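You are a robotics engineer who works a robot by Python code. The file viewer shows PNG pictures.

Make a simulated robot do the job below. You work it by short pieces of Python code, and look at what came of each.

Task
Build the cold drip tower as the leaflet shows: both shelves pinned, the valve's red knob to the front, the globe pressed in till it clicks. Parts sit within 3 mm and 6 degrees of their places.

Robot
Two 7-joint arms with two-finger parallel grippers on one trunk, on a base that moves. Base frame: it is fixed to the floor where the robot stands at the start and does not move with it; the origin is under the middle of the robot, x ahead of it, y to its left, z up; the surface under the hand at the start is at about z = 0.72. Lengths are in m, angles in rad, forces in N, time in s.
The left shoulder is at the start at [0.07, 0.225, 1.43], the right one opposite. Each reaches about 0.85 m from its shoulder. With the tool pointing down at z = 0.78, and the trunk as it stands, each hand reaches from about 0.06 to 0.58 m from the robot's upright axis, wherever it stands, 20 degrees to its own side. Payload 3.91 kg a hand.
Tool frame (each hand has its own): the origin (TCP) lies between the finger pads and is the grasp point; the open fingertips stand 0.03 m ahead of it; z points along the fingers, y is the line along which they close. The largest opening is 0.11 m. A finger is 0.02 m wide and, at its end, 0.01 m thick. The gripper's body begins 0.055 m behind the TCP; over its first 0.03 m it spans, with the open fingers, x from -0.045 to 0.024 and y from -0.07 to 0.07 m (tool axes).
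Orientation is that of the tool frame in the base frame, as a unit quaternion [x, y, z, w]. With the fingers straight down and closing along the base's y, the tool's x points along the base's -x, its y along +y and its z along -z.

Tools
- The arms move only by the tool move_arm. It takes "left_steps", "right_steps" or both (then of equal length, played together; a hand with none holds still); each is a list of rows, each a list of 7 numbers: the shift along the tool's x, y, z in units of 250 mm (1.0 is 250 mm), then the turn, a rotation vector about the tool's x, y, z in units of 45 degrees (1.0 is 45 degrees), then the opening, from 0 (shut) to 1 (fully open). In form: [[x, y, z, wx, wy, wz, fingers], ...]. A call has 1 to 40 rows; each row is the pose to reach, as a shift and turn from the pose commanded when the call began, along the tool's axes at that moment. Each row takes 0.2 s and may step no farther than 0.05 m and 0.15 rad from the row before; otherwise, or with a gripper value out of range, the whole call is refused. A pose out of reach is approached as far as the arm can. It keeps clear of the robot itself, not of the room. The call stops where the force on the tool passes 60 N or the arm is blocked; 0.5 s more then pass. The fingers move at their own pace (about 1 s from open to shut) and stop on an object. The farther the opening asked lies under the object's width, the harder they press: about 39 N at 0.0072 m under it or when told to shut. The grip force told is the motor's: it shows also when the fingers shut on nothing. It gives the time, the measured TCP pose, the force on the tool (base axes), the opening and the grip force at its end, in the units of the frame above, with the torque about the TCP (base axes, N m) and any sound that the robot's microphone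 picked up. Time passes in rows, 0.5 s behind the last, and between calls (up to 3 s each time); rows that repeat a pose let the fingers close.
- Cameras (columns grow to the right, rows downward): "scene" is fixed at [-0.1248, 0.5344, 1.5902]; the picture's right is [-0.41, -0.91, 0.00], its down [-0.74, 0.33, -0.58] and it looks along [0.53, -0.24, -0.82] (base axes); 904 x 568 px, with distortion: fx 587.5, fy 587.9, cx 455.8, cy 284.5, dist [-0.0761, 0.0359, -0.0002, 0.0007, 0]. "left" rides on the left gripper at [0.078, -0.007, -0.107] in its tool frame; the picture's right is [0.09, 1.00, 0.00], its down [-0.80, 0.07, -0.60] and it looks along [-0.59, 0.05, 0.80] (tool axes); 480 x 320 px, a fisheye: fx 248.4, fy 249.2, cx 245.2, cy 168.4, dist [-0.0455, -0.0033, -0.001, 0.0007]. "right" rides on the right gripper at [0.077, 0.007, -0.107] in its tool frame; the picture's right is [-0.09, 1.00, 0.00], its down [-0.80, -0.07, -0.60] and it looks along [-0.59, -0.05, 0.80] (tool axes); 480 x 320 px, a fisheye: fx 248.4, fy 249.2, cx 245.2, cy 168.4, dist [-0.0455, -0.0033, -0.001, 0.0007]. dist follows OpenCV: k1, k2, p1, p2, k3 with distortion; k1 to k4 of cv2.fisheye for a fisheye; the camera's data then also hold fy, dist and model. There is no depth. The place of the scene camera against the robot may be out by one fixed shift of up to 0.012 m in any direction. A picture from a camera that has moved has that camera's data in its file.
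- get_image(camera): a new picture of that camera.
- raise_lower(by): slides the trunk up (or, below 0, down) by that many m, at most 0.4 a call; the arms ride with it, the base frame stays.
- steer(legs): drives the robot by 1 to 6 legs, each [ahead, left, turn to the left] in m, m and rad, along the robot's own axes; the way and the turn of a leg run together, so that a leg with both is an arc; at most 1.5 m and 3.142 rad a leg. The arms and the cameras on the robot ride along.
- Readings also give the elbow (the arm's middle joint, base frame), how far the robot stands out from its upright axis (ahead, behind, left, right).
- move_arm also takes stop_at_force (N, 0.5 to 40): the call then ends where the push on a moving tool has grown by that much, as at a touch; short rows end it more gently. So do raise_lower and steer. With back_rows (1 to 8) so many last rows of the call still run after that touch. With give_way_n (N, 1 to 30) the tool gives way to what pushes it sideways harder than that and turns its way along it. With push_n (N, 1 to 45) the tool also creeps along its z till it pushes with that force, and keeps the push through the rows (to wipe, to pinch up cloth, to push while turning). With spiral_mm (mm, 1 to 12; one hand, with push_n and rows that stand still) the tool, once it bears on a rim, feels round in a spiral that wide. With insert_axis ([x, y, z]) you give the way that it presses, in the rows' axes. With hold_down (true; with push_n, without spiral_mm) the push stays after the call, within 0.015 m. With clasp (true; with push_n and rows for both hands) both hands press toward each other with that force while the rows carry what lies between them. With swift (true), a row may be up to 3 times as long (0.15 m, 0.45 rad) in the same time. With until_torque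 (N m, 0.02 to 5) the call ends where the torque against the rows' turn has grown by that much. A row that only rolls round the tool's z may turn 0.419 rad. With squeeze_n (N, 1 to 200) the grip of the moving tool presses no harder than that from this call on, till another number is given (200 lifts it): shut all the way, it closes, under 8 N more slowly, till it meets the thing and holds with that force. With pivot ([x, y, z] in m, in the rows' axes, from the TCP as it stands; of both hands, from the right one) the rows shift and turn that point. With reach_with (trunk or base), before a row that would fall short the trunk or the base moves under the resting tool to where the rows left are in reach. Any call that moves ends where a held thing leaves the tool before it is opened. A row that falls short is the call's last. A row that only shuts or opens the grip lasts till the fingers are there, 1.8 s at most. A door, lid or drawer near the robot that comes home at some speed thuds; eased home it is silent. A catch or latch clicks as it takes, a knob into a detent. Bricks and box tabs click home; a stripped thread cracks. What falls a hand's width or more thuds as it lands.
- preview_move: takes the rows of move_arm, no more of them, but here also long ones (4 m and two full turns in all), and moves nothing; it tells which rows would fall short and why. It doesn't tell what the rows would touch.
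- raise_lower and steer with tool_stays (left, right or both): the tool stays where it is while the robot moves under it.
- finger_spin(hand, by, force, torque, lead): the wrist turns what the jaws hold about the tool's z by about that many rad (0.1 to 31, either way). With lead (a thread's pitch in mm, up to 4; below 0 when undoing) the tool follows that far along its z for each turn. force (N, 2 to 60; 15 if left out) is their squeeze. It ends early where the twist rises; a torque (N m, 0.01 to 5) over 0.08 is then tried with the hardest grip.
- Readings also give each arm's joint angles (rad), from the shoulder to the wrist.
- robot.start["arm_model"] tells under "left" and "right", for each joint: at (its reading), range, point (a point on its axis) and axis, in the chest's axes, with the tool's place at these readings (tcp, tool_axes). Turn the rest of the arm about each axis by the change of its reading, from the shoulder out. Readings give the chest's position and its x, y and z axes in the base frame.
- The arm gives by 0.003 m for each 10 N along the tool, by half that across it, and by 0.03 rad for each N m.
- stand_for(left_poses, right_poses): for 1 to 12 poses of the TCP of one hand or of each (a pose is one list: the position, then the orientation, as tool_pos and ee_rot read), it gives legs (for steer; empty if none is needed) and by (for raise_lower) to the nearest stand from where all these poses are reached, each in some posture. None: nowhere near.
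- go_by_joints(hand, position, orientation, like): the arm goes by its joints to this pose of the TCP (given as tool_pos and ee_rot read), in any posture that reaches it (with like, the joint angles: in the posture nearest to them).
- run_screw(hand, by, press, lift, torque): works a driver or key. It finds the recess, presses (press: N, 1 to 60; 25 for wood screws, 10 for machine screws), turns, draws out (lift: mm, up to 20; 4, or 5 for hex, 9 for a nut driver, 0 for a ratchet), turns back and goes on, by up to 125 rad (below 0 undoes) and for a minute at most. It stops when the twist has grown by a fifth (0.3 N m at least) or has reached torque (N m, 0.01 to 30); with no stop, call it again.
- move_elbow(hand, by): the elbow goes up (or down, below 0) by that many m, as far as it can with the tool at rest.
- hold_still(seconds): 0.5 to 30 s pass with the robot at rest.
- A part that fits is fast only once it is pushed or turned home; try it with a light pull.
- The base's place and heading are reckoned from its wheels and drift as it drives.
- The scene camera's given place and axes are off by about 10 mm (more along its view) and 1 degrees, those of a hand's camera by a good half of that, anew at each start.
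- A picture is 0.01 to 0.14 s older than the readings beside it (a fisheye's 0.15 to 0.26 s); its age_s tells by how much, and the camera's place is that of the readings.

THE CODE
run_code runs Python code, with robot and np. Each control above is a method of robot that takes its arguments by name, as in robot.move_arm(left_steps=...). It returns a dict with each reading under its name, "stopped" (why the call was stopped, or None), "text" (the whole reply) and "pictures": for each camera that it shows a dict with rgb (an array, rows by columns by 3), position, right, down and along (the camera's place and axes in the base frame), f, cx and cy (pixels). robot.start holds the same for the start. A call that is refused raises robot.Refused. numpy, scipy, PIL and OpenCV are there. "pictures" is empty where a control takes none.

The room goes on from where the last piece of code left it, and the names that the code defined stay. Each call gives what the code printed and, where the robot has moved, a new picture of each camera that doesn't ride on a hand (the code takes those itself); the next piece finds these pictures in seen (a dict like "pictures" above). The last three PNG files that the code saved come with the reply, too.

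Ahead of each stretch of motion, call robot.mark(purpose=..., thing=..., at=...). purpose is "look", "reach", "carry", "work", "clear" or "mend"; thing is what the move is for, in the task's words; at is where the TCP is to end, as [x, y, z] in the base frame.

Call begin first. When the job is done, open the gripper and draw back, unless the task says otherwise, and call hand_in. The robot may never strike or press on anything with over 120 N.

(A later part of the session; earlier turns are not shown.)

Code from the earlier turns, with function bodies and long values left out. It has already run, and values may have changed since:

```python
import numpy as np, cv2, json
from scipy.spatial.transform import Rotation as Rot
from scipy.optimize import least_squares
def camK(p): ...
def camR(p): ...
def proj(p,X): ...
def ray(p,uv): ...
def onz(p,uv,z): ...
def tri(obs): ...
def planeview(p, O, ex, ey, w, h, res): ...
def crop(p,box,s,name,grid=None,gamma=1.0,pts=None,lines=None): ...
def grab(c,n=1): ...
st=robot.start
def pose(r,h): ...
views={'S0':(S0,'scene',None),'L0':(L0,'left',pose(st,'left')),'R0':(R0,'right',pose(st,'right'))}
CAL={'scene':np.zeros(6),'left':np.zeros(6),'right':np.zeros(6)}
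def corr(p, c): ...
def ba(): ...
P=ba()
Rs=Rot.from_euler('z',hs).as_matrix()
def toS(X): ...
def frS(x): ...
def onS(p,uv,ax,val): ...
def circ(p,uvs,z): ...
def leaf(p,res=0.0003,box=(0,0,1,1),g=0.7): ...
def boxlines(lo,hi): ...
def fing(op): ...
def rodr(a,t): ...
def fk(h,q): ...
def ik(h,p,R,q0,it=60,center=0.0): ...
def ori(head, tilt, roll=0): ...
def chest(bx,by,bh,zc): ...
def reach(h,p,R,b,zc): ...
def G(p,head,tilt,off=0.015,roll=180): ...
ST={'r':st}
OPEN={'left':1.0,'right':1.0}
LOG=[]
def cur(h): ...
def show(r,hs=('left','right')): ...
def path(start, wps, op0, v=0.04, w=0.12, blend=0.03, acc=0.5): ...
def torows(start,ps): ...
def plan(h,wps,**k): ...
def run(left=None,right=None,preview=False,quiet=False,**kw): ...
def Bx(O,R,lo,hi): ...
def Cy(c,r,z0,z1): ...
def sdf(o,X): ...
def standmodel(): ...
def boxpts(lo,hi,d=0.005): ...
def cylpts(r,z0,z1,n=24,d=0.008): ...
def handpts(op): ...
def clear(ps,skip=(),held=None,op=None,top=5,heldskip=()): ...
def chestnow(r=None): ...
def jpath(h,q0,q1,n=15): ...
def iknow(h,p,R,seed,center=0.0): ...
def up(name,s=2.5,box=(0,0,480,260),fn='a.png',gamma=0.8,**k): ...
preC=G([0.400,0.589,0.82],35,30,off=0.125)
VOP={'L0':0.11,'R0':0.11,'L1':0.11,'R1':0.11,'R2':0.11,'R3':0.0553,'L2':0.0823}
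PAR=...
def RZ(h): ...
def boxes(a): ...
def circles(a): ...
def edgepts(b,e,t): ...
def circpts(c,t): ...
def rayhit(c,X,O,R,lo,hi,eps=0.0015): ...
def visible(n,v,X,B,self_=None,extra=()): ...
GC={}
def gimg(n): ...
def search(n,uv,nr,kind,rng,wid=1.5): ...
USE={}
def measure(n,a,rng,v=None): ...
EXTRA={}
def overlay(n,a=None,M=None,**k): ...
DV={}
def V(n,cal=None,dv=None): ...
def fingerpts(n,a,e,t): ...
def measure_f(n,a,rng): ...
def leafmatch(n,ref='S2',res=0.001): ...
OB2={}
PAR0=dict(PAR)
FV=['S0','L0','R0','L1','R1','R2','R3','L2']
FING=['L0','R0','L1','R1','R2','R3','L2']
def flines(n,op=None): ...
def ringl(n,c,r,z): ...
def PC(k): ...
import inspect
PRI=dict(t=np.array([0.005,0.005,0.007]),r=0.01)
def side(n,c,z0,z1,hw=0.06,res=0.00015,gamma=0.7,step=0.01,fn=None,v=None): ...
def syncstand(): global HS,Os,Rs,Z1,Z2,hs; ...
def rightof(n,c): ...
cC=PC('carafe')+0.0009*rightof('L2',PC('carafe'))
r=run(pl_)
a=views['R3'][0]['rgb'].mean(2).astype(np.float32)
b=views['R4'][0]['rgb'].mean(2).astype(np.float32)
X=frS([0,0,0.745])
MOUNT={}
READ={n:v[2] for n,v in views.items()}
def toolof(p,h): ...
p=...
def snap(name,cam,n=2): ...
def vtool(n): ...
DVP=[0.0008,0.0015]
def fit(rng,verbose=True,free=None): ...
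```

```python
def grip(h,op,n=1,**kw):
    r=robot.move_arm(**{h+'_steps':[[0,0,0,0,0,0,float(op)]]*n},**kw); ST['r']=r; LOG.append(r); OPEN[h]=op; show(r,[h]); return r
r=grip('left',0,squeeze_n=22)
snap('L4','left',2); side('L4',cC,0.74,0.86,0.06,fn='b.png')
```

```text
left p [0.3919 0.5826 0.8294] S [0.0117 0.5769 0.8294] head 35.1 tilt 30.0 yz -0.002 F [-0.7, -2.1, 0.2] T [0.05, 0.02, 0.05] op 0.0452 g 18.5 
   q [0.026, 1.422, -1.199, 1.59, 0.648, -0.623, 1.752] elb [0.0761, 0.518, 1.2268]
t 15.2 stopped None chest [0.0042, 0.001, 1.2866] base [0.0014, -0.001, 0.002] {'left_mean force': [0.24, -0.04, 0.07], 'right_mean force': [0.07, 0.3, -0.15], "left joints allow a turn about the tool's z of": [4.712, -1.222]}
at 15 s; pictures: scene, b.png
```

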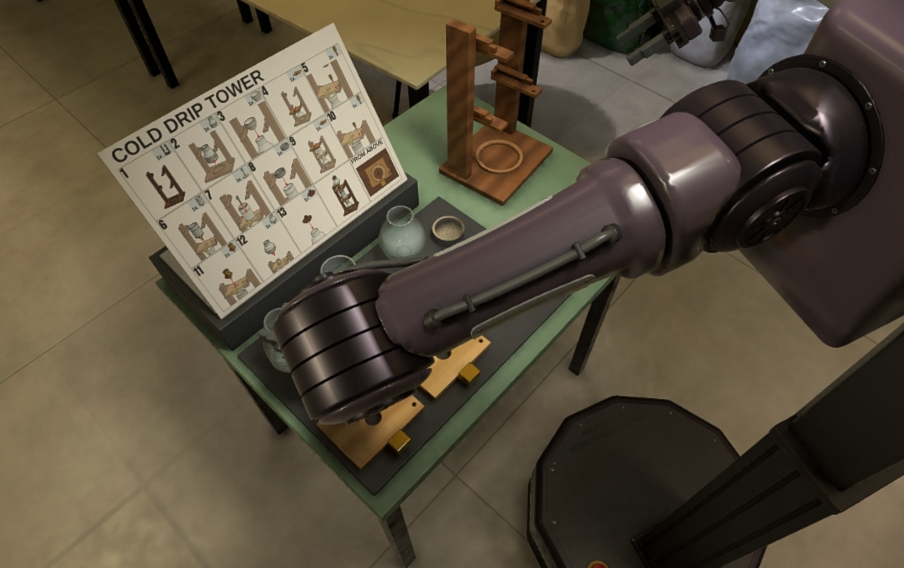

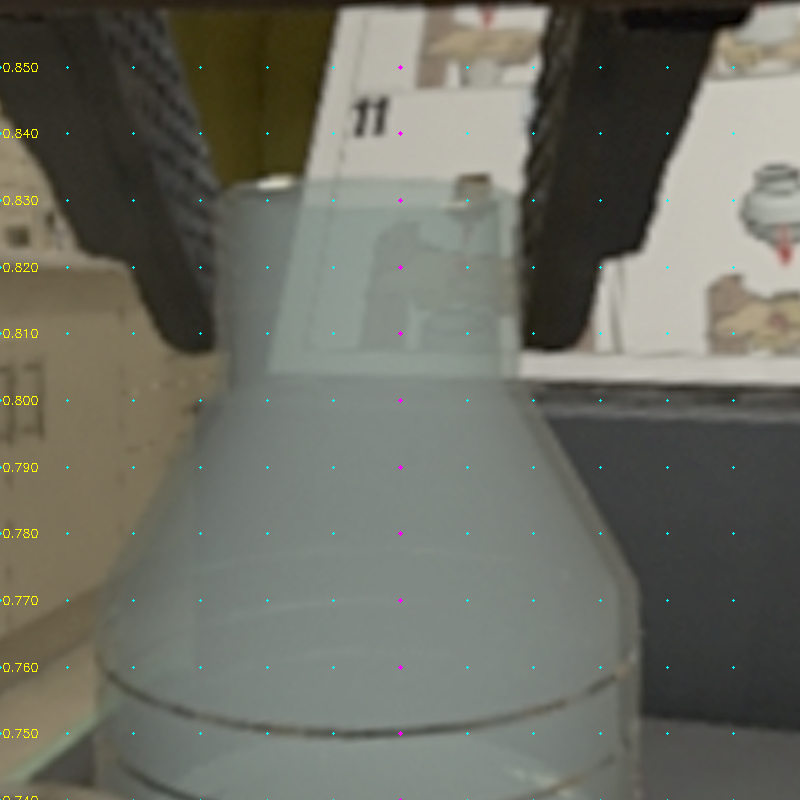

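```python
for n in ('L3','L4'):
    p=views[n][0]; print(n,p['position'],p['along'],p['right'],views[n][2][0],READ[n][0])
a=views['L3'][0]['rgb'].mean(2).astype(np.float32); b=views['L4'][0]['rgb'].mean(2).astype(np.float32)
for box in [(10,110,150,200),(340,60,450,150),(190,5,310,70)]:
    x0,y0,x1,y1=box; print(cv2.phaseCorrelate(a[y0:y1,x0:x1].copy(),b[y0:y1,x0:x1].copy(),cv2.createHanningWindow((x1-x0,y1-y0),cv2.CV_32F)))
```

```text
L3 [0.2894 0.4994 0.8163] [0.7779 0.6186 0.11  ] [-0.6134  0.7856 -0.0807] [0.3927 0.5812 0.8297] [0.3919 0.5825 0.8293]
L4 [0.2884 0.5033 0.8156] [0.7795 0.6165 0.1115] [-0.6116  0.7873 -0.0777] [0.3919 0.5848 0.8292] [0.3919 0.5826 0.8294]
((0.4137189529149339, 0.10555055955361325), 1.0363309174408148)
((-0.03078854484493121, 0.25387827200402313), 0.8476497853243793)
((0.4051521127027655, 0.13103191595651253), 0.5138546687585336)
at 15 s; pictures: none, as the robot has not moved
```

```python
def blendpose(a,b,k): return a[0]+k*(b[0]-a[0]),a[1]@Rot.from_rotvec(k*Rot.from_matrix(a[1].T@b[1]).as_rotvec()).as_matrix()
CMD={'left':vtool('L3'),'right':blendpose(vtool('R3'),pose(ST['r'],'right'),0.3)}
def cur(h): return CMD[h]
def run(left=None,right=None,preview=False,quiet=False,gain=0.35,**kw):
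    d={k:list(v) for k,v in dict(left=left,right=right).items() if v is not None}
    N=max(len(v) for v in d.values())
    for h in d: d[h]+= [d[h][-1]]*(N-len(d[h]))
    args={h+'_steps':torows(cur(h),d[h]) for h in d}
    if preview:
        r=robot.preview_move(**args); print(N,'rows:',r['text']); return r
    r=robot.move_arm(**args,**kw); ST['r']=r; LOG.append(r)
    for h in d:
        OPEN[h]=d[h][-1][2]; T=d[h][-1][:2]; m=pose(r,h)
        print(h,'read-aim mm (stand axes)',((m[0]-T[0])@Rs*1000).round(1),'mrad',(Rot.from_matrix(m[1]@T[1].T).as_rotvec()@Rs*1000).round(0))
        free=r['stopped'] is None and not any(k in kw for k in('push_n','give_way_n','spiral_mm')) and np.linalg.norm(m[0]-T[0])<0.008
        CMD[h]=blendpose(T,m,gain) if free else m
    if not quiet: show(r,list(d))
    return r
def snap(name,cam,n=2):
    p=grab(cam,n); views[name]=(p,cam,None if cam=='scene' else toolof(p,cam)); GC.pop(name,None); DV.pop(name,None)
    if cam!='scene':
        VOP[name]=ST['r'][cam+'_opening']; READ[name]=pose(ST['r'],cam)
        settool(name,blendpose(CMD[cam],views[name][2],0.15))
    return V(name)
def settool(n,T):  # choose the view's correction so that its tool pose is T
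    def f(d):
        DV[n]=d; p,R=vtool(n); return np.r_[p-T[0],Rot.from_matrix(R.T@T[1]).as_rotvec()]
    DV[n]=least_squares(f,np.zeros(6),x_scale=1e-3).x
def show(r,hs=('left','right')):
    for h in hs:
        p,R=pose(r,h); z=R[:,2]
        print(h,'p',p,'S',toS(p),'head %.1f tilt %.1f'%(np.degrees(np.arctan2(z[1],z[0])),np.degrees(np.arcsin(-z[2]))),'F',r[h+'_contact_force'],'mean',r.get(h+'_mean force'),'T',r[h+'_torque'],'op',r[h+'_opening'],'g',r[h+'_grip_force'],'\n   q',r[h+'_joint angles'],'elb',r[h+'_elbow'])
    print('t',r['time_s'],'stopped',r['stopped'],'chest',r['chest position'],{k:v for k,v in r.items() if k not in st and k!='text' and 'mean force' not in k and 'joints allow' not in k})
    for ln in r['text'].split('\n'):
        if ln.split(':')[0] not in r: print('  >',ln)
HELD={}
def hold(h,origin,Robj=np.eye(3)):
    p,R=cur(h); HELD[h]=((np.asarray(origin)-p)@R,R.T@Robj)
def toolfor(h,origin,Robj):
    o,Ro=HELD[h]; R=Robj@Ro.T; return np.asarray(origin)-R@o,R
def objpose(h,T=None):
    p,R=T or cur(h); o,Ro=HELD[h]; return p+R@o,R@Ro
def heldpts(h,prof):
    X=np.concatenate([cylpts(r,a,b,24,0.006) for r,a,b in prof]+[cylpts(prof[0][0]*k,prof[0][1],prof[0][1],12) for k in (0.01,0.5)]); o,Ro=HELD[h]; return X@Ro.T+o
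def WP(h,origin,head,**k):
    p,R=toolfor(h,origin,RZ(np.radians(head))); return dict(p=p,R=R,**k)
ZT=PAR['mz']; syncstand()
for k in ('carafe','funnel','cyl','globe','sieve','lid','valve'): P[k]=PC(k)
settool('L4',CMD['left'])
cC=PC('carafe')+0.0011*rightof('L3',PC('carafe'))
side('L4',cC,0.74,0.86,0.06,fn='b.png')
hold('left',[cC[0],cC[1],ZT],RZ(np.radians(35))); print(HELD)
profC=[(0.04,0,0.047),(0.031,0.047,0.065),(0.023,0.065,0.105)]
wps=[WP('left',[cC[0]-0.005,cC[1]-0.003,ZT+0.07],35,v=0.03),WP('left',[0.34,0.49,ZT+0.115],35,b=0.06),WP('left',[0.42,0.18,ZT+0.115],HS,b=0.1),WP('left',frS([-0.135,0,0.765]),HS)]
pl_=plan('left',wps); clear(pl_,skip=['carafe'],held=heldpts('left',profC),op=0.046,top=8); run(pl_,preview=True)
```

```text
{'left': (array([ 0.0821, -0.0011,  0.0634]), array([[-0.5022, -0.0078, -0.8647],
       [-0.0078,  1.    , -0.0044],
       [ 0.8647,  0.0046, -0.5022]]))}
clear: held/table 15@0, held/funnel 17@1, held/leaflet 32@0, held/ftop 34@14, held/sbase 35@20, held/cyl 37@4, held/valve 46@11, held/oring 47@0
21 rows: left hand would fall short: row 18, 19, 20, 21 (row 18: the arm would meet the robot's body; short by 0.029 m and 0.0 rad; another posture of the arm reaches the last pose; with reach_with the robot looks for a place from which the rows are in reach)
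at 15 s; pictures: scene, b.png
```

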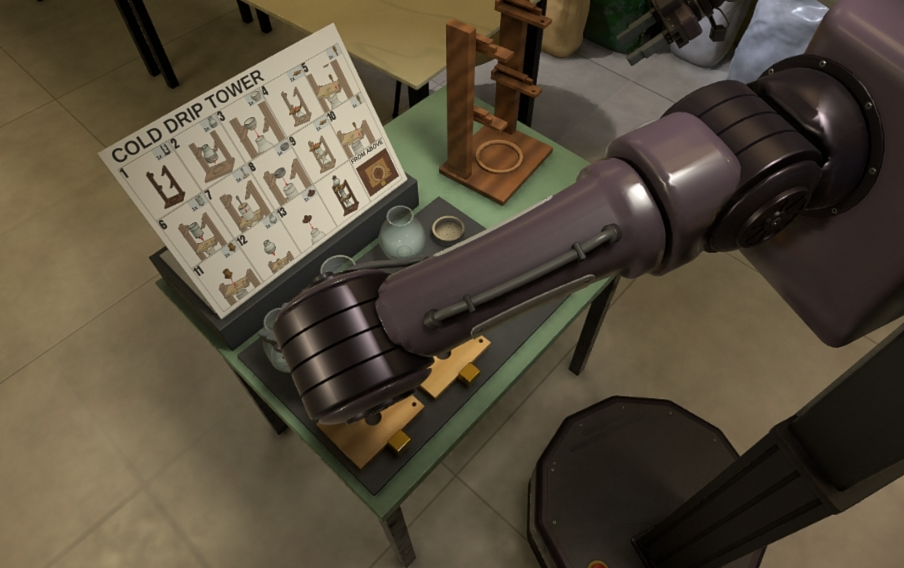

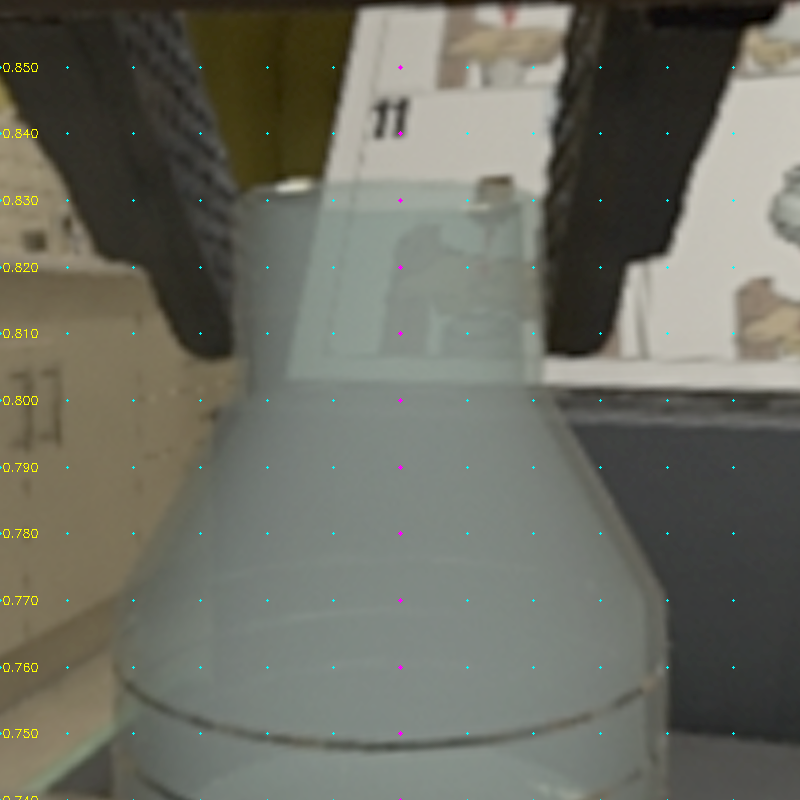

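```python
HELD['left'][0][1]=0.0002
def sim(h,ps,q0,prn=True,c=None):
    q=np.array(q0,float); c0,Rc=chestnow(); c=c0 if c is None else c; out=[]
    for p,R,o in ps:
        q,e=ik(h,(p-c)@Rc,Rc.T@R,q,it=30); out.append((q,e,c+Rc@fk(h,q)[2][3]))
    if prn:
        for i in sorted(set(list(range(0,len(out),4))+[len(out)-1])): print(i+1,out[i][0].round(2),round(out[i][1],4),out[i][2].round(3))
    return out
tst=path(READ['L1'],[dict(p=preC[0],R=preC[1])],1); o=sim('left',tst,[-0.539,1.936,0.178,1.902,-1.103,0.173,2.075]); 
print('carry'); o=sim('left',pl_,ST['r']['left_joint angles'])
for seed in ([-0.4,0.6,0.0,1.6,0.2,-0.4,0.9],[-0.37,0.1,0.69,1.64,-0.18,-0.34,0.32]):
    q1,e,el=iknow('left',*cur('left'),seed); print('low',q1,el); o=sim('left',pl_,q1)
```

```text
1 [-0.48  1.89  0.14  1.91 -1.11  0.12  2.07] 0.0 [0.132 0.507 1.363]
5 [ 0.25  1.92 -0.92  2.15 -0.52 -0.34  2.1 ] 0.0001 [0.059 0.51  1.375]
9 [ 0.11  1.81 -1.36  2.1   0.54 -0.69  1.77] 0.0001 [0.068 0.519 1.34 ]
12 [ 0.03  1.6  -1.47  1.95  1.02 -0.73  1.57] 0.0 [0.072 0.524 1.278]
carry
1 [ 0.03  1.46 -1.19  1.63  0.62 -0.64  1.77] 0.0 [0.079 0.519 1.237]
5 [-0.04  1.73 -1.25  2.1   0.87 -0.83  1.63] 0.0001 [0.077 0.522 1.316]
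9 [-0.32  1.14 -0.87  2.28  1.44 -0.88  0.54] 0.0 [0.038 0.489 1.151]
13 [-0.29  0.27 -0.76  2.15  1.44 -0.55 -0.21] 0.0 [-0.     0.29   1.002]
17 [-0.04 -0.13 -0.81  1.63  1.4  -0.43 -0.16] 0.0 [0.071 0.169 0.991]
21 [ 0.22 -0.37 -0.78  1.05  1.33 -0.41  0.1 ] 0.0 [0.143 0.101 1.022]
low [-0.6385  0.6829  0.195   1.6119  0.2389 -0.3465  0.9583] [-0.052   0.4155  1.0907]
1 [-0.68  0.69  0.23  1.67  0.22 -0.38  0.97] 0.0 [-0.058  0.419  1.098]
5 [-1.01  0.62  0.39  2.13  0.3  -0.56  0.91] 0.0 [-0.124  0.403  1.144]
9 [-0.77  0.46 -0.16  2.33  0.88 -0.63  0.25] 0.0 [-0.105  0.353  1.08 ]
13 [-0.44  0.08 -0.6   2.18  1.22 -0.44 -0.28] 0.0 [-0.042  0.236  1.008]
17 [-0.15 -0.25 -0.68  1.66  1.26 -0.3  -0.24] 0.0 [0.042 0.136 1.   ]
21 [ 0.22 -0.37 -0.78  1.05  1.33 -0.41  0.1 ] 0.0 [0.143 0.101 1.022]
low [-0.3502  0.1117  0.6878  1.6147 -0.1775 -0.3314  0.3194] [-0.0177  0.2693  1.0031]
1 [-0.36  0.11  0.7   1.67 -0.19 -0.37  0.33] 0.0 [-0.022  0.269  1.004]
5 [-0.58 -0.08  0.7   2.14 -0.21 -0.55  0.37] 0.0 [-0.082  0.212  1.028]
9 [-0.72 -0.37  0.21  2.35  0.24 -0.49 -0.14] 0.0 [-0.101  0.118  1.063]
13 [-0.65 -0.37 -0.35  2.22  0.77 -0.26 -0.46] 0.0002 [-0.084  0.108  1.055]
17 [-0.24 -0.37 -0.57  1.69  1.13 -0.19 -0.31] 0.0 [0.021 0.104 1.015]
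21 [ 0.22 -0.37 -0.78  1.05  1.33 -0.41  0.1 ] 0.0 [0.143 0.101 1.022]
at 15 s; pictures: none, as the robot has not moved
```

```python
def variant(hm,xm,zl,he=HS,u=-0.135):
    return [WP('left',[cC[0]-0.005,cC[1]-0.003,ZT+zl*0.8],35,v=0.035),WP('left',[0.39,0.50,ZT+zl],(35+hm)/2,b=0.06),WP('left',[xm,0.18,ZT+zl],hm,b=0.1),WP('left',frS([u,0,0.765]),he)]
for a in [(5,0.48,0.135),(-10,0.48,0.135),(0,0.5,0.135,15),(0,0.5,0.135,10,-0.125)]:
    pl_=plan('left',variant(*a)); print(a); o=sim('left',pl_,ST['r']['left_joint angles']); clear(pl_,skip=['carafe'],held=heldpts('left',profC),op=0.046,top=6); run(pl_,preview=True)
```

```text
(5, 0.48, 0.135)
1 [ 0.03  1.46 -1.19  1.63  0.62 -0.64  1.77] 0.0 [0.079 0.519 1.237]
5 [ 0.01  1.84 -1.2   2.05  0.67 -0.64  1.76] 0.0 [0.076 0.517 1.35 ]
9 [ 0.02  1.65 -1.11  2.27  0.76 -0.75  1.31] 0.0 [0.078 0.523 1.293]
13 [ 0.13  1.08 -1.09  2.24  0.9  -0.92  0.68] 0.0 [0.099 0.48  1.133]
17 [ 0.29  0.29 -1.2   1.72  1.43 -0.89  0.08] 0.0 [0.16  0.29  1.008]
21 [ 0.35 -0.26 -1.04  1.    1.42 -0.68  0.24] 0.0 [0.176 0.129 1.022]
clear: held/table 15@0, held/funnel 19@1, held/globe 23@10, held/cyl 27@4, held/leaflet 32@0, held/sbase 35@20
21 rows: left hand would fall short: row 20, 21 (row 20: the arm would meet the robot's body; short by 0.022 m and 0.052 rad; another posture of the arm reaches the last pose; with reach_with the robot looks for a place from which the rows are in reach)
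(-10, 0.48, 0.135)
1 [ 0.03  1.47 -1.19  1.63  0.62 -0.64  1.77] 0.0 [0.079 0.52  1.238]
5 [ 0.01  1.84 -1.21  2.    0.66 -0.59  1.78] 0.0 [0.076 0.517 1.349]
9 [-0.02  1.81 -1.15  2.2   0.73 -0.49  1.44] 0.0 [0.079 0.519 1.34 ]
13 [ 0.07  1.41 -0.99  2.28  0.52 -0.67  1.09] 0.0 [0.085 0.517 1.225]
17 [ 0.25  0.64 -1.18  1.99  0.99 -0.91  0.39] 0.0 [0.139 0.388 1.046]
21 [ 0.34 -0.18 -1.1   1.1   1.44 -0.74  0.21] 0.0 [0.177 0.152 1.015]
22 [ 0.36 -0.25 -1.08  0.99  1.43 -0.72  0.25] 0.0 [0.18  0.132 1.023]
clear: held/table 16@0, held/funnel 19@1, held/globe 23@10, held/cyl 25@5, held/leaflet 32@0, held/sbase 35@21
22 rows: every row is in reach
(0, 0.5, 0.135, 15)
1 [ 0.03  1.47 -1.19  1.63  0.62 -0.64  1.77] 0.0 [0.079 0.519 1.238]
5 [ 0.01  1.84 -1.21  2.03  0.67 -0.62  1.77] 0.0 [0.076 0.517 1.35 ]
9 [ 0.01  1.7  -1.1   2.24  0.7  -0.67  1.38] 0.0 [0.078 0.523 1.308]
13 [ 0.14  1.2  -1.02  2.23  0.63 -0.86  0.92] 0.0 [0.097 0.496 1.164]
17 [ 0.35  0.51 -1.26  1.84  1.11 -0.96  0.36] 0.0001 [0.168 0.354 1.035]
21 [ 0.42  0.05 -1.32  1.28  1.26 -0.91  0.39] 0.0 [0.198 0.219 1.015]
clear: held/table 16@0, held/globe 18@10, held/funnel 19@1, held/cyl 26@5, held/leaflet 32@0, held/sbase 35@20
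21 rows: every row is in reach
(0, 0.5, 0.135, 10, -0.125)
1 [ 0.03  1.47 -1.19  1.63  0.62 -0.64  1.77] 0.0 [0.079 0.519 1.238]
5 [ 0.01  1.84 -1.2   2.03  0.67 -0.62  1.77] 0.0 [0.076 0.517 1.349]
9 [ 0.01  1.7  -1.1   2.24  0.7  -0.67  1.38] 0.0 [0.078 0.523 1.309]
13 [ 0.13  1.2  -1.02  2.23  0.63 -0.86  0.93] 0.0 [0.097 0.497 1.166]
17 [ 0.34  0.56 -1.23  1.87  1.   -0.94  0.43] 0.0001 [0.164 0.367 1.041]
21 [ 0.42  0.14 -1.31  1.37  1.11 -0.9   0.45] 0.0 [0.197 0.247 1.016]
clear: held/table 15@0, held/globe 18@10, held/funnel 19@1, held/cyl 26@5, held/sbase 30@20, held/leaflet 32@0
21 rows: every row is in reach
at 15 s; pictures: scene
```

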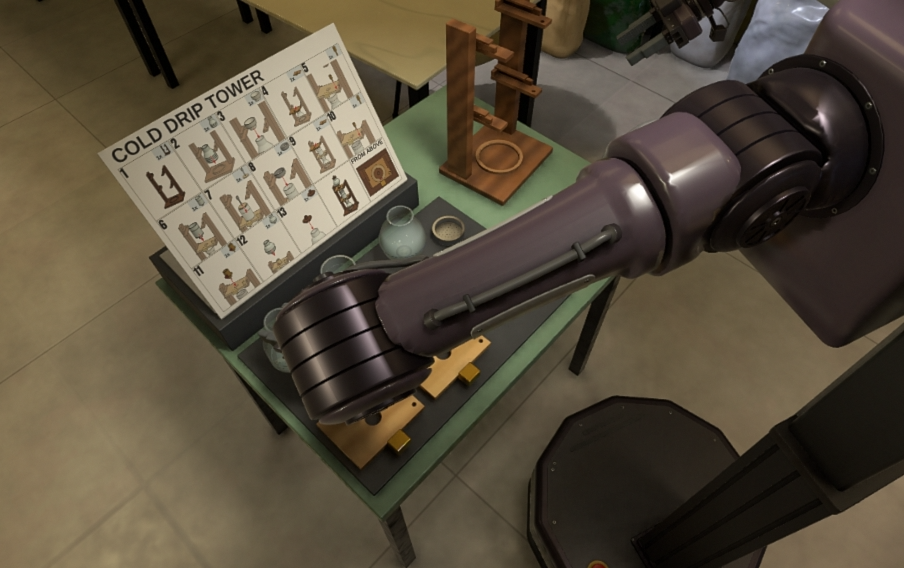

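```python
wps=variant(-8,0.49,0.145,18,-0.13)
full=plan('left',wps+[WP('left',frS([0,0,0.752]),HS),WP('left',frS([0,0,0.736]),HS)])
o=sim('left',full,ST['r']['left_joint angles']); clear(full,skip=['carafe'],held=heldpts('left',profC),op=0.046,top=8); rr=run(full,preview=True)
if 'every row' in rr['text']:
    pl_=plan('left',wps)
    robot.mark(purpose='carry',thing='carafe',at=list(map(float,full[-1][0])))
    r=run(pl_); snap('L5','left'); snap('R5','right'); snap('S5','scene'); up('L5',box=(0,0,480,320)); up('R5',fn='b.png')
```

```text
1 [ 0.03  1.47 -1.19  1.63  0.62 -0.64  1.77] 0.0 [0.079 0.519 1.238]
5 [ 0.02  1.86 -1.2   2.01  0.63 -0.61  1.82] 0.0 [0.076 0.516 1.356]
9 [-0.01  1.84 -1.14  2.23  0.71 -0.52  1.48] 0.0 [0.079 0.517 1.35 ]
13 [ 0.07  1.43 -0.96  2.29  0.49 -0.72  1.12] 0.0 [0.085 0.518 1.229]
17 [ 0.27  0.69 -1.15  2.    0.87 -0.92  0.47] 0.0 [0.141 0.4   1.055]
21 [ 0.45 -0.01 -1.23  1.15  1.23 -0.9   0.42] 0.0001 [0.206 0.2   1.02 ]
25 [ 0.61 -0.16 -1.04  0.66  0.94 -0.8   0.72] 0.0 [0.247 0.158 1.053]
clear: held/sbase -2@24, body/rail1 9@24, fing/rail1 10@23, held/table 11@24, held/funnel 19@0, held/globe 29@10, held/rail1 31@22, held/leaflet 32@0
25 rows: every row is in reach
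left read-aim mm (stand axes) [-3.8 -1.1 -0.3] mrad [ 9. -6. -6.]
left p [0.5355 0.0045 0.8676] S [-0.1471  0.0017  0.8676] head 18.3 tilt 29.9 F [0.4, -0.4, -0.7] mean None T [0.02, 0.02, 0.04] op 0.0447 g 23.1 
   q [0.401, -0.014, -1.286, 1.216, 1.314, -0.871, 0.34] elb [0.1873, 0.2029, 1.0185]
t 20.7 stopped None chest [0.0048, -0.0011, 1.2899] {}
at 21 s; pictures: scene, a.png, b.png
```

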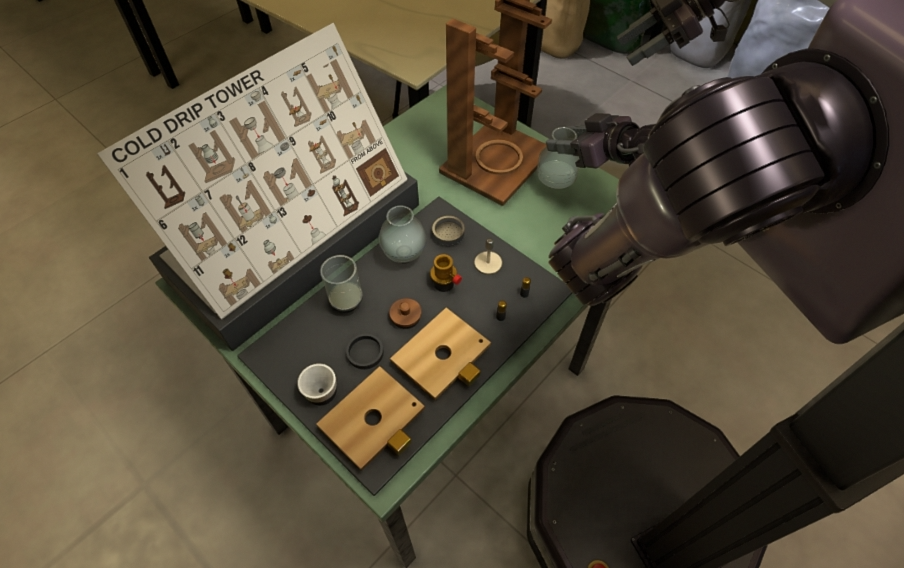

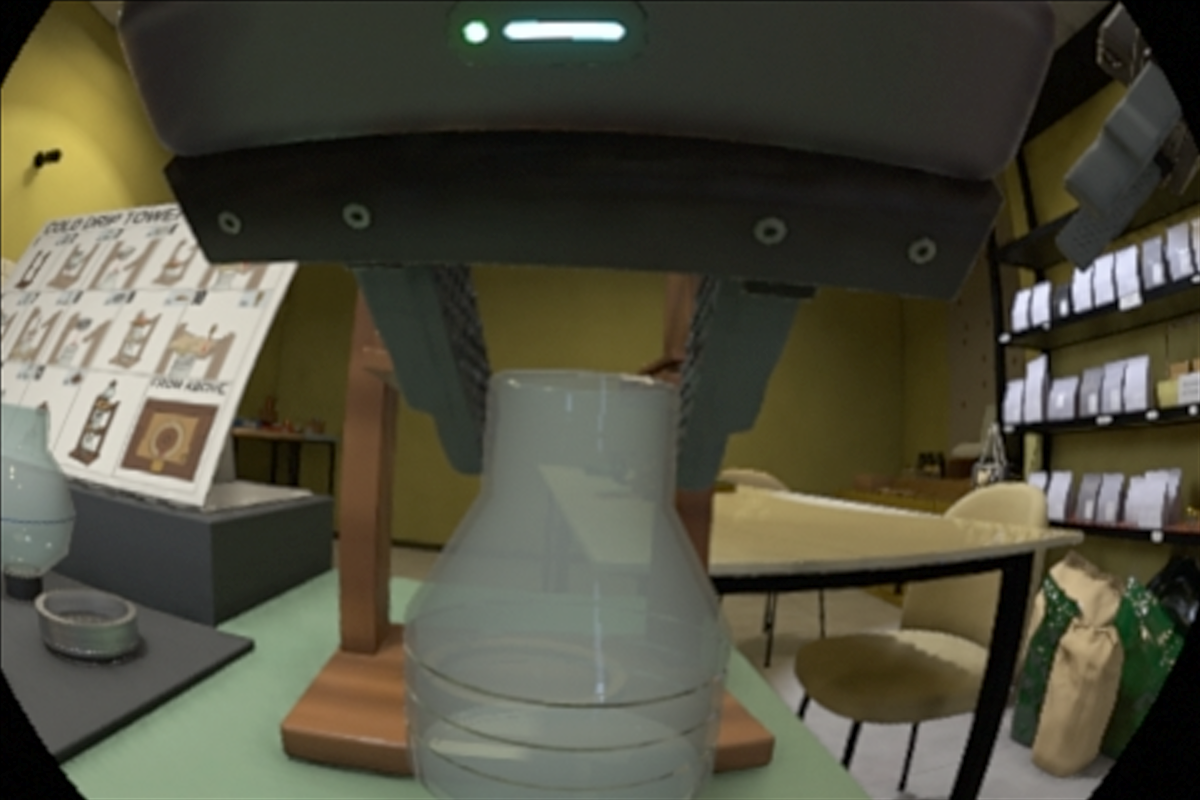

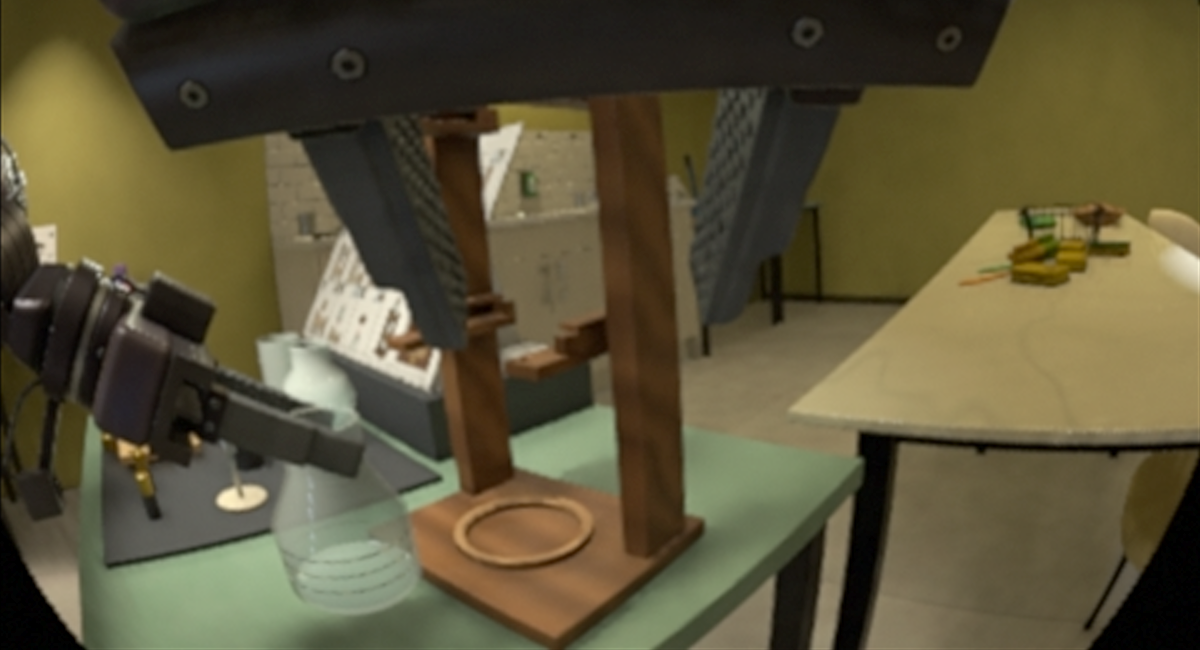

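```python
def locate(n,rng=(4,2.5,1.5),prior=(0.002,0.004),setcmd=True):
    d0=DV.get(n,np.zeros(6)).copy(); p0=vtool(n)
    for g in rng:
        M=measure(n,PAR,g); B=boxes(PAR); C=circles(PAR)
        X=np.concatenate([edgepts(B[m[1]],m[2],m[3]) if m[2] else circpts(C[m[1]],m[3]) for m in M]); uv=np.concatenate([m[4] for m in M]); nr=np.concatenate([m[5] for m in M]); w=np.concatenate([m[6] for m in M])
        def f(d):
            e=((proj(V(n,dv={n:d}),X)-uv)*nr).sum(1)*w/max(0.5,g/4)
            return np.r_[np.sign(e)*np.sqrt(np.log1p(e*e)),(d-d0)[:3]/prior[0],(d-d0)[3:]/prior[1]]
        s=least_squares(f,DV.get(n,d0),x_scale=1e-3); DV[n]=s.x
    e=((proj(V(n),X)-uv)*nr).sum(1); p1=vtool(n)
    print(n,'pts',len(e),'med',np.median(np.abs(e)).round(2),'shift mm (stand axes)',((p1[0]-p0[0])@Rs*1000).round(1),'mrad',(Rot.from_matrix(p1[1]@p0[1].T).as_rotvec()@Rs*1000).round(1),'vis-read',((p1[0]-READ[n][0])@Rs*1000).round(1))
    if setcmd: CMD[views[n][1]]=p1
    return proj(V(n),X)
def heldbox(n,h,r,z0,z1):
    o,R=objpose(h,vtool(n)); return (o,R,(-r,-r,z0),(r,r,z1))
GONE={'carafe'}
USE['L5']=GONE|{'cyl','globe','funnel','lid','valve'}; EXTRA['L5']=[heldbox('L5','left',0.037,0,0.06),heldbox('L5','left',0.026,0.06,0.106)]
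q=locate('L5'); up('L5',box=(0,0,480,230),s=2.8,pts=q)
o,Ro=objpose('left'); print(toS(o))
def silh(n,o,Ro,prof):
    v=V(n); return [proj(v,circpts(([0,0,z],r),np.linspace(0,2*np.pi,48))@Ro.T+o) for r,z in prof]
PC_=[(0.04,0.0),(0.04,0.047),(0.0229,0.078),(0.0229,0.1045)]
USE['R5']=GONE|{'cyl','globe','funnel','lid','valve','sieve','shole1','shole2','spin1','spin2','shelf1','shelf2','mat'}; EXTRA['R5']=[(o,Ro,(-0.042,-0.042,0),(0.042,0.042,0.11))]
locate('R5')
up('R5',box=(280,0,400,140),s=7,lines=silh('R5',o,Ro,PC_),fn='b.png')
crop(views['S5'][0],(520,110,600,200),10,'c.png',lines=silh('S5',o,Ro,PC_),gamma=0.8)
```

```text
L5 pts 129 med 0.3 shift mm (stand axes) [-2.6 -0.9 -0.5] mrad [ 6.   2.5 -3. ] vis-read [-0.5 -0.7 -0.5]
[-0.1343 -0.0009  0.7642]
R5 pts 269 med 0.21 shift mm (stand axes) [-1.3 -0.2 -0.1] mrad [ 0.4 -0.3 -1.6] vis-read [-0.8 -0.1  0.1]
at 21 s; pictures: a.png, b.png, c.png
```

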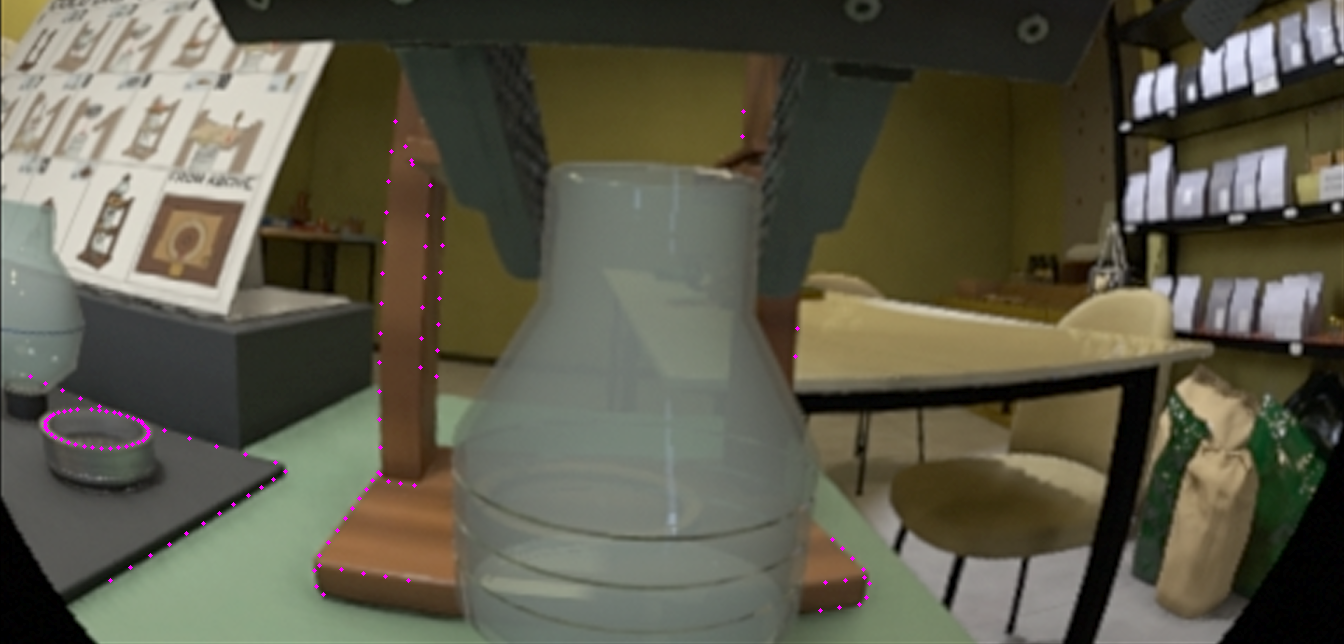

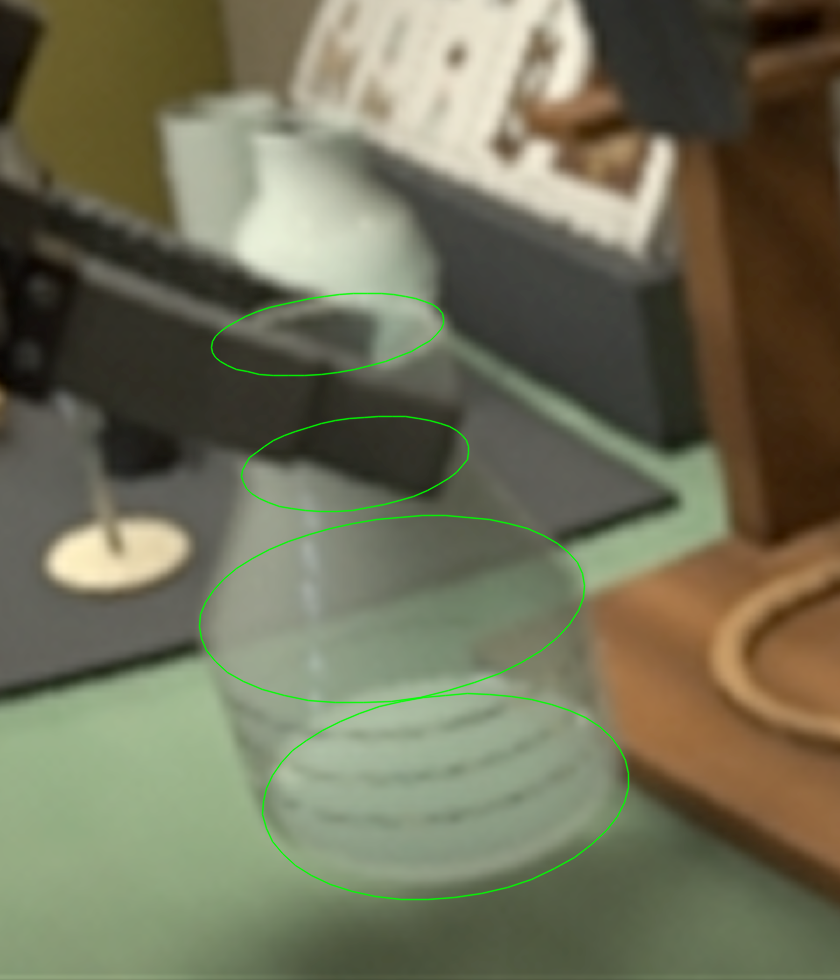

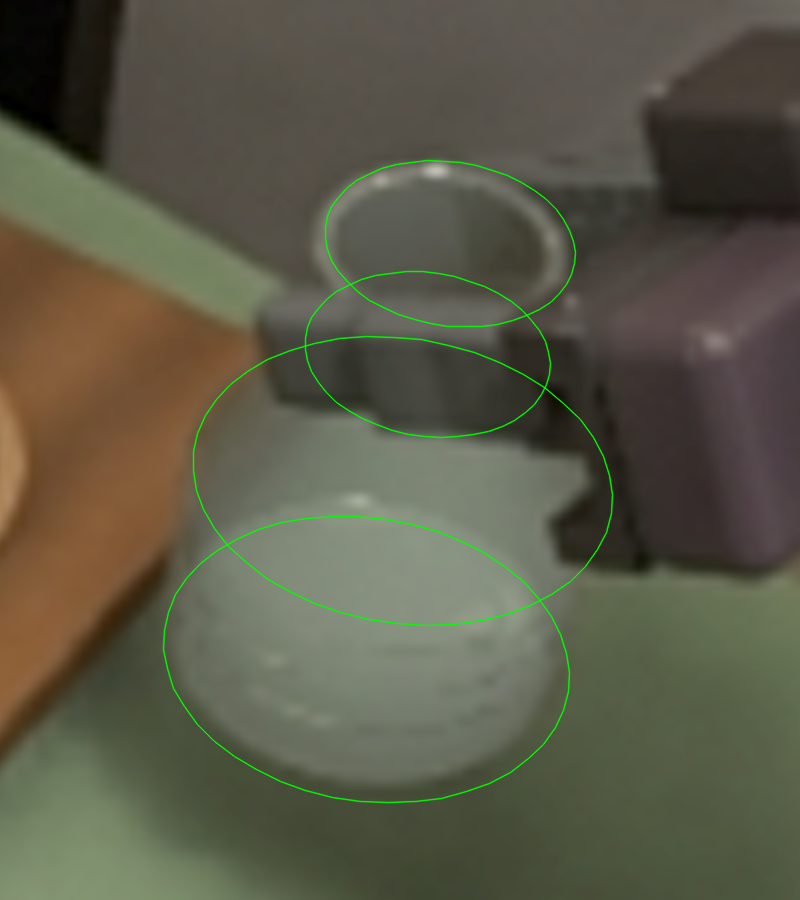

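```python
leafmatch('L5'); FV.append('L5'); M=fit(2.0); syncstand(); CMD['left']=vtool('L5'); locate('R5')
HELD['left']=(HELD['left'][0]+0.0008*HELD['left'][1][:,0],HELD['left'][1])
pl_=plan('left',[WP('left',frS([-0.06,0,0.756]),HS,v=0.025),WP('left',frS([0,0,0.751]),HS,v=0.02)]); clear(pl_,skip=['carafe'],held=heldpts('left',profC),op=0.046,top=6); rr=run(pl_,preview=True)
if 'every row' in rr['text']:
    r=run(pl_); snap('L6','left'); snap('R6','right'); snap('S6','scene')
    USE['L6']=USE['L5']; EXTRA['L6']=[heldbox('L6','left',0.037,0,0.06),heldbox('L6','left',0.026,0.06,0.106)]
    q=locate('L6'); up('L6',box=(0,0,480,230),s=2.8,pts=q)
    o,Ro=objpose('left'); print(toS(o),Ro[:,2]@Rs)
    USE['R6']=USE['R5']; EXTRA['R6']=[(o,Ro,(-0.2,-0.06,0.06),(0.042,0.06,0.2)),(o,Ro,(-0.042,-0.042,0),(0.042,0.042,0.11))]; locate('R6')
    up('R6',box=(210,10,330,140),s=7,lines=silh('R6',o,Ro,PC_),fn='b.png')
    crop(views['S6'][0],(460,90,540,180),10,'c.png',lines=silh('S6',o,Ro,PC_),gamma=0.8)
```

```text
L5 {'lf32': (np.float64(4.4), np.float64(2.7), 0.96), 'lf42': (np.float64(3.9), np.float64(3.0), 0.98)}
439.05739328632495 {'S0': (914, 0.1), 'L0': (421, 0.16), 'R0': (290, 0.11), 'L1': (386, 0.1), 'R1': (163, 0.13), 'R2': (339, 0.2), 'R3': (396, 0.2), 'L2': (45, 0.34), 'L3': (9, 0.22), 'L5': (130, 0.26)}
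{'L01l': -0.1, 'L0-1l': -0.1, 'L01t': 0.1, 'L0-1t': -0.1, 'R01l': 0.0, 'R0-1l': -0.1, 'R01t': -0.3, 'R0-1t': 0.1, 'L11l': -0.3, 'L1-1l': -0.0, 'L11t': 0.5, 'L1-1t': -0.0, 'R11l': -0.0, 'R1-1l': -0.0, 'R11t': -0.5, 'R1-1t': 0.4, 'R21l': -0.2, 'R2-1l': 0.1, 'R21t': -0.5, 'R2-1t': 0.4, 'R31l': 0.8, 'R3-1l': -0.7, 'R31t': 0.7, 'R3-1t': 0.3, 'L21l': -0.2, 'L2-1l': -0.0, 'L21t': -0.1, 'L2-1t': 0.1, 'L31l': 0.7, 'L3-1l': 0.1, 'L31t': -0.2, 'L3-1t': -0.0}
{'scene': array([-0.0041,  0.0034, -0.0011, -0.0105,  0.0083,  0.0047]), 'left': array([-0.0012,  0.0007, -0.0033,  0.0036,  0.0002,  0.0103]), 'right': array([-0.002 , -0.0002,  0.0047, -0.0042,  0.0036,  0.0187])}
{'zt': 0.7234, 'mx': 0.3785, 'my': 0.389, 'mh': 0.3992, 'mw': 0.2453, 'md': 0.1677, 'mz': 0.7259, 'sx': 0.6647, 'sy': 0.0751, 'sh': 0.5128, 'bu0': -0.0742, 'bu1': 0.0843, 'bw': 0.0975, 'bz': 0.7362, 'rro': 0.0493, 'rri': 0.0413, 'rz': 0.7449, 'pu0': 0.0188, 'pu1': 0.0643, 'pv0': 0.0747, 'pv1': 0.0937, 'pz': 1.0633, 'ru0': -0.0402, 'ru1': 0.0632, 'rv0': 0.0484, 'rv1': 0.0741, 'z1': 0.8842, 'z2': 1.0291, 'rth': 0.0068, 'hu': -0.03, 'hv': -0.0571, 'hr': 0.0032, 's1x': 0.233, 's1y': 0.5099, 's1h': 0.3986, 's2x': 0.2905, 's2y': 0.3683, 's2h': 0.3995, 'sw': 0.0664, 'su0': -0.0452, 'su1': 0.0552, 'sz': 0.7497, 'sth': 0.01, 'shr': 0.0127, 'spu': -0.031, 'spv': -0.0573, 'spr': 0.0028, 'carafex': 0.4034, 'carafey': 0.589, 'carafez': 0.8302, 'carafer': 0.0213, 'funnelx': 0.3162, 'funnely': 0.5689, 'funnelz': 0.7682, 'funnelr': 0.0271, 'cylx': 0.458, 'cyly': 0.4769, 'cylz': 0.829, 'cylr': 0.0272, 'globex': 0.5121, 'globey': 0.348, 'globez': 0.8419, 'glober': 0.0212, 'sievex': 0.5252, 'sievey': 0.2534, 'sievez': 0.7502, 'siever': 0.0275, 'discx': 0.4339, 'discy': 0.2148, 'discz': 0.7333, 'discr': 0.0253, 'lidx': 0.3901, 'lidy':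 0.394, 'lidz': 0.7454, 'lidr': 0.0268, 'valvex': 0.4264, 'valvey': 0.307, 'valvez': 0.7941, 'valver': 0.0163, 'fw': 0.01, 'fz': 0.0291, 'fo': 0.0008}
L0 [-1.5  0.4  0.7 -0.  -0.3 -0.6] vis-cam [ 0.9 -1.5 -0.3] read-cam [ 0.7 -1.8 -0.5]
R0 [-0.   0.4 -0.6  0.8  0.3 -0.3] vis-cam [-0.1  0.   0.6] read-cam [ 0.5 -0.1  1.1]
L1 [ 0.3  0.5  0.7 -1.4  0.8 -2.9] vis-cam [ 1.   0.4 -0.2] read-cam [-0.4 -0.3 -0.4]
R1 [ 0.3  1.  -0.5 -0.8  0.9 -0.6] vis-cam [0.6 0.4 1. ] read-cam [-0.2 -0.6  2.3]
R2 [ 1.2 -0.2  0.1 -0.6  0.4  0.4] vis-cam [-0.7  1.1 -0.1] read-cam [0.6 0.3 0. ]
R3 [-0.   0.6 -1.2 -0.2 -0.6  0.9] vis-cam [-0.3 -1.1  0.7] read-cam [-0.7  1.3  0.1]
L2 [ 0.2 -0.6  0.1  0.2 -0.9  0.6] vis-cam [ 0.1  0.1 -0.6] read-cam [ 0.7 -0.3  0.1]
L3 [ 0.5 -0.7 -0.5  0.6  0.1  0.8] vis-cam [-0.6  0.1 -0.9] read-cam [-0.8  1.3 -0.4]
L5 [ 0.9 -0.2 -0.8  1.   0.3  1.6] vis-cam [-1.   0.6 -0.5] read-cam [-1.1  2.   0.6]
R5 pts 268 med 0.22 shift mm (stand axes) [-0.2 -0.1  0.1] mrad [-0.1 -0.1 -0.9] vis-read [-1.  -0.3  0.2]
clear: held/sbase 6@6, fing/rail1 10@6, body/rail1 17@6, held/table 25@6, held/rail1 31@3, held/posts 35@6
7 rows: every row is in reach
left read-aim mm (stand axes) [-0.2  0.7  0.6] mrad [-5. -1. -3.]
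left p [0.6516 0.0686 0.8545] S [-0.0146  0.0008  0.8545] head 29.4 tilt 30.1 F [-0.5, -0.5, -0.9] mean None T [0.0, 0.0, -0.05] op 0.0447 g 22.8 
   q [0.585, -0.129, -1.019, 0.77, 1.002, -0.813, 0.628] elb [0.2395, 0.1687, 1.0485]
t 22.7 stopped None chest [0.0056, -0.0028, 1.2896] {}
L6 pts 116 med 0.26 shift mm (stand axes) [ 0.8  1.5 -2.1] mrad [-0.2  4.3 -2.7] vis-read [ 1.1  1.5 -2.5]
[0.0005 0.0018 0.7491] [0.0041 0.0022 1.    ]
R6 pts 174 med 0.2 shift mm (stand axes) [ 0.1  0.7 -0.3] mrad [-1.2  0.6 -2. ] vis-read [-0.5  0.4  0. ]
at 23 s; pictures: scene, a.png, b.png, c.png
```

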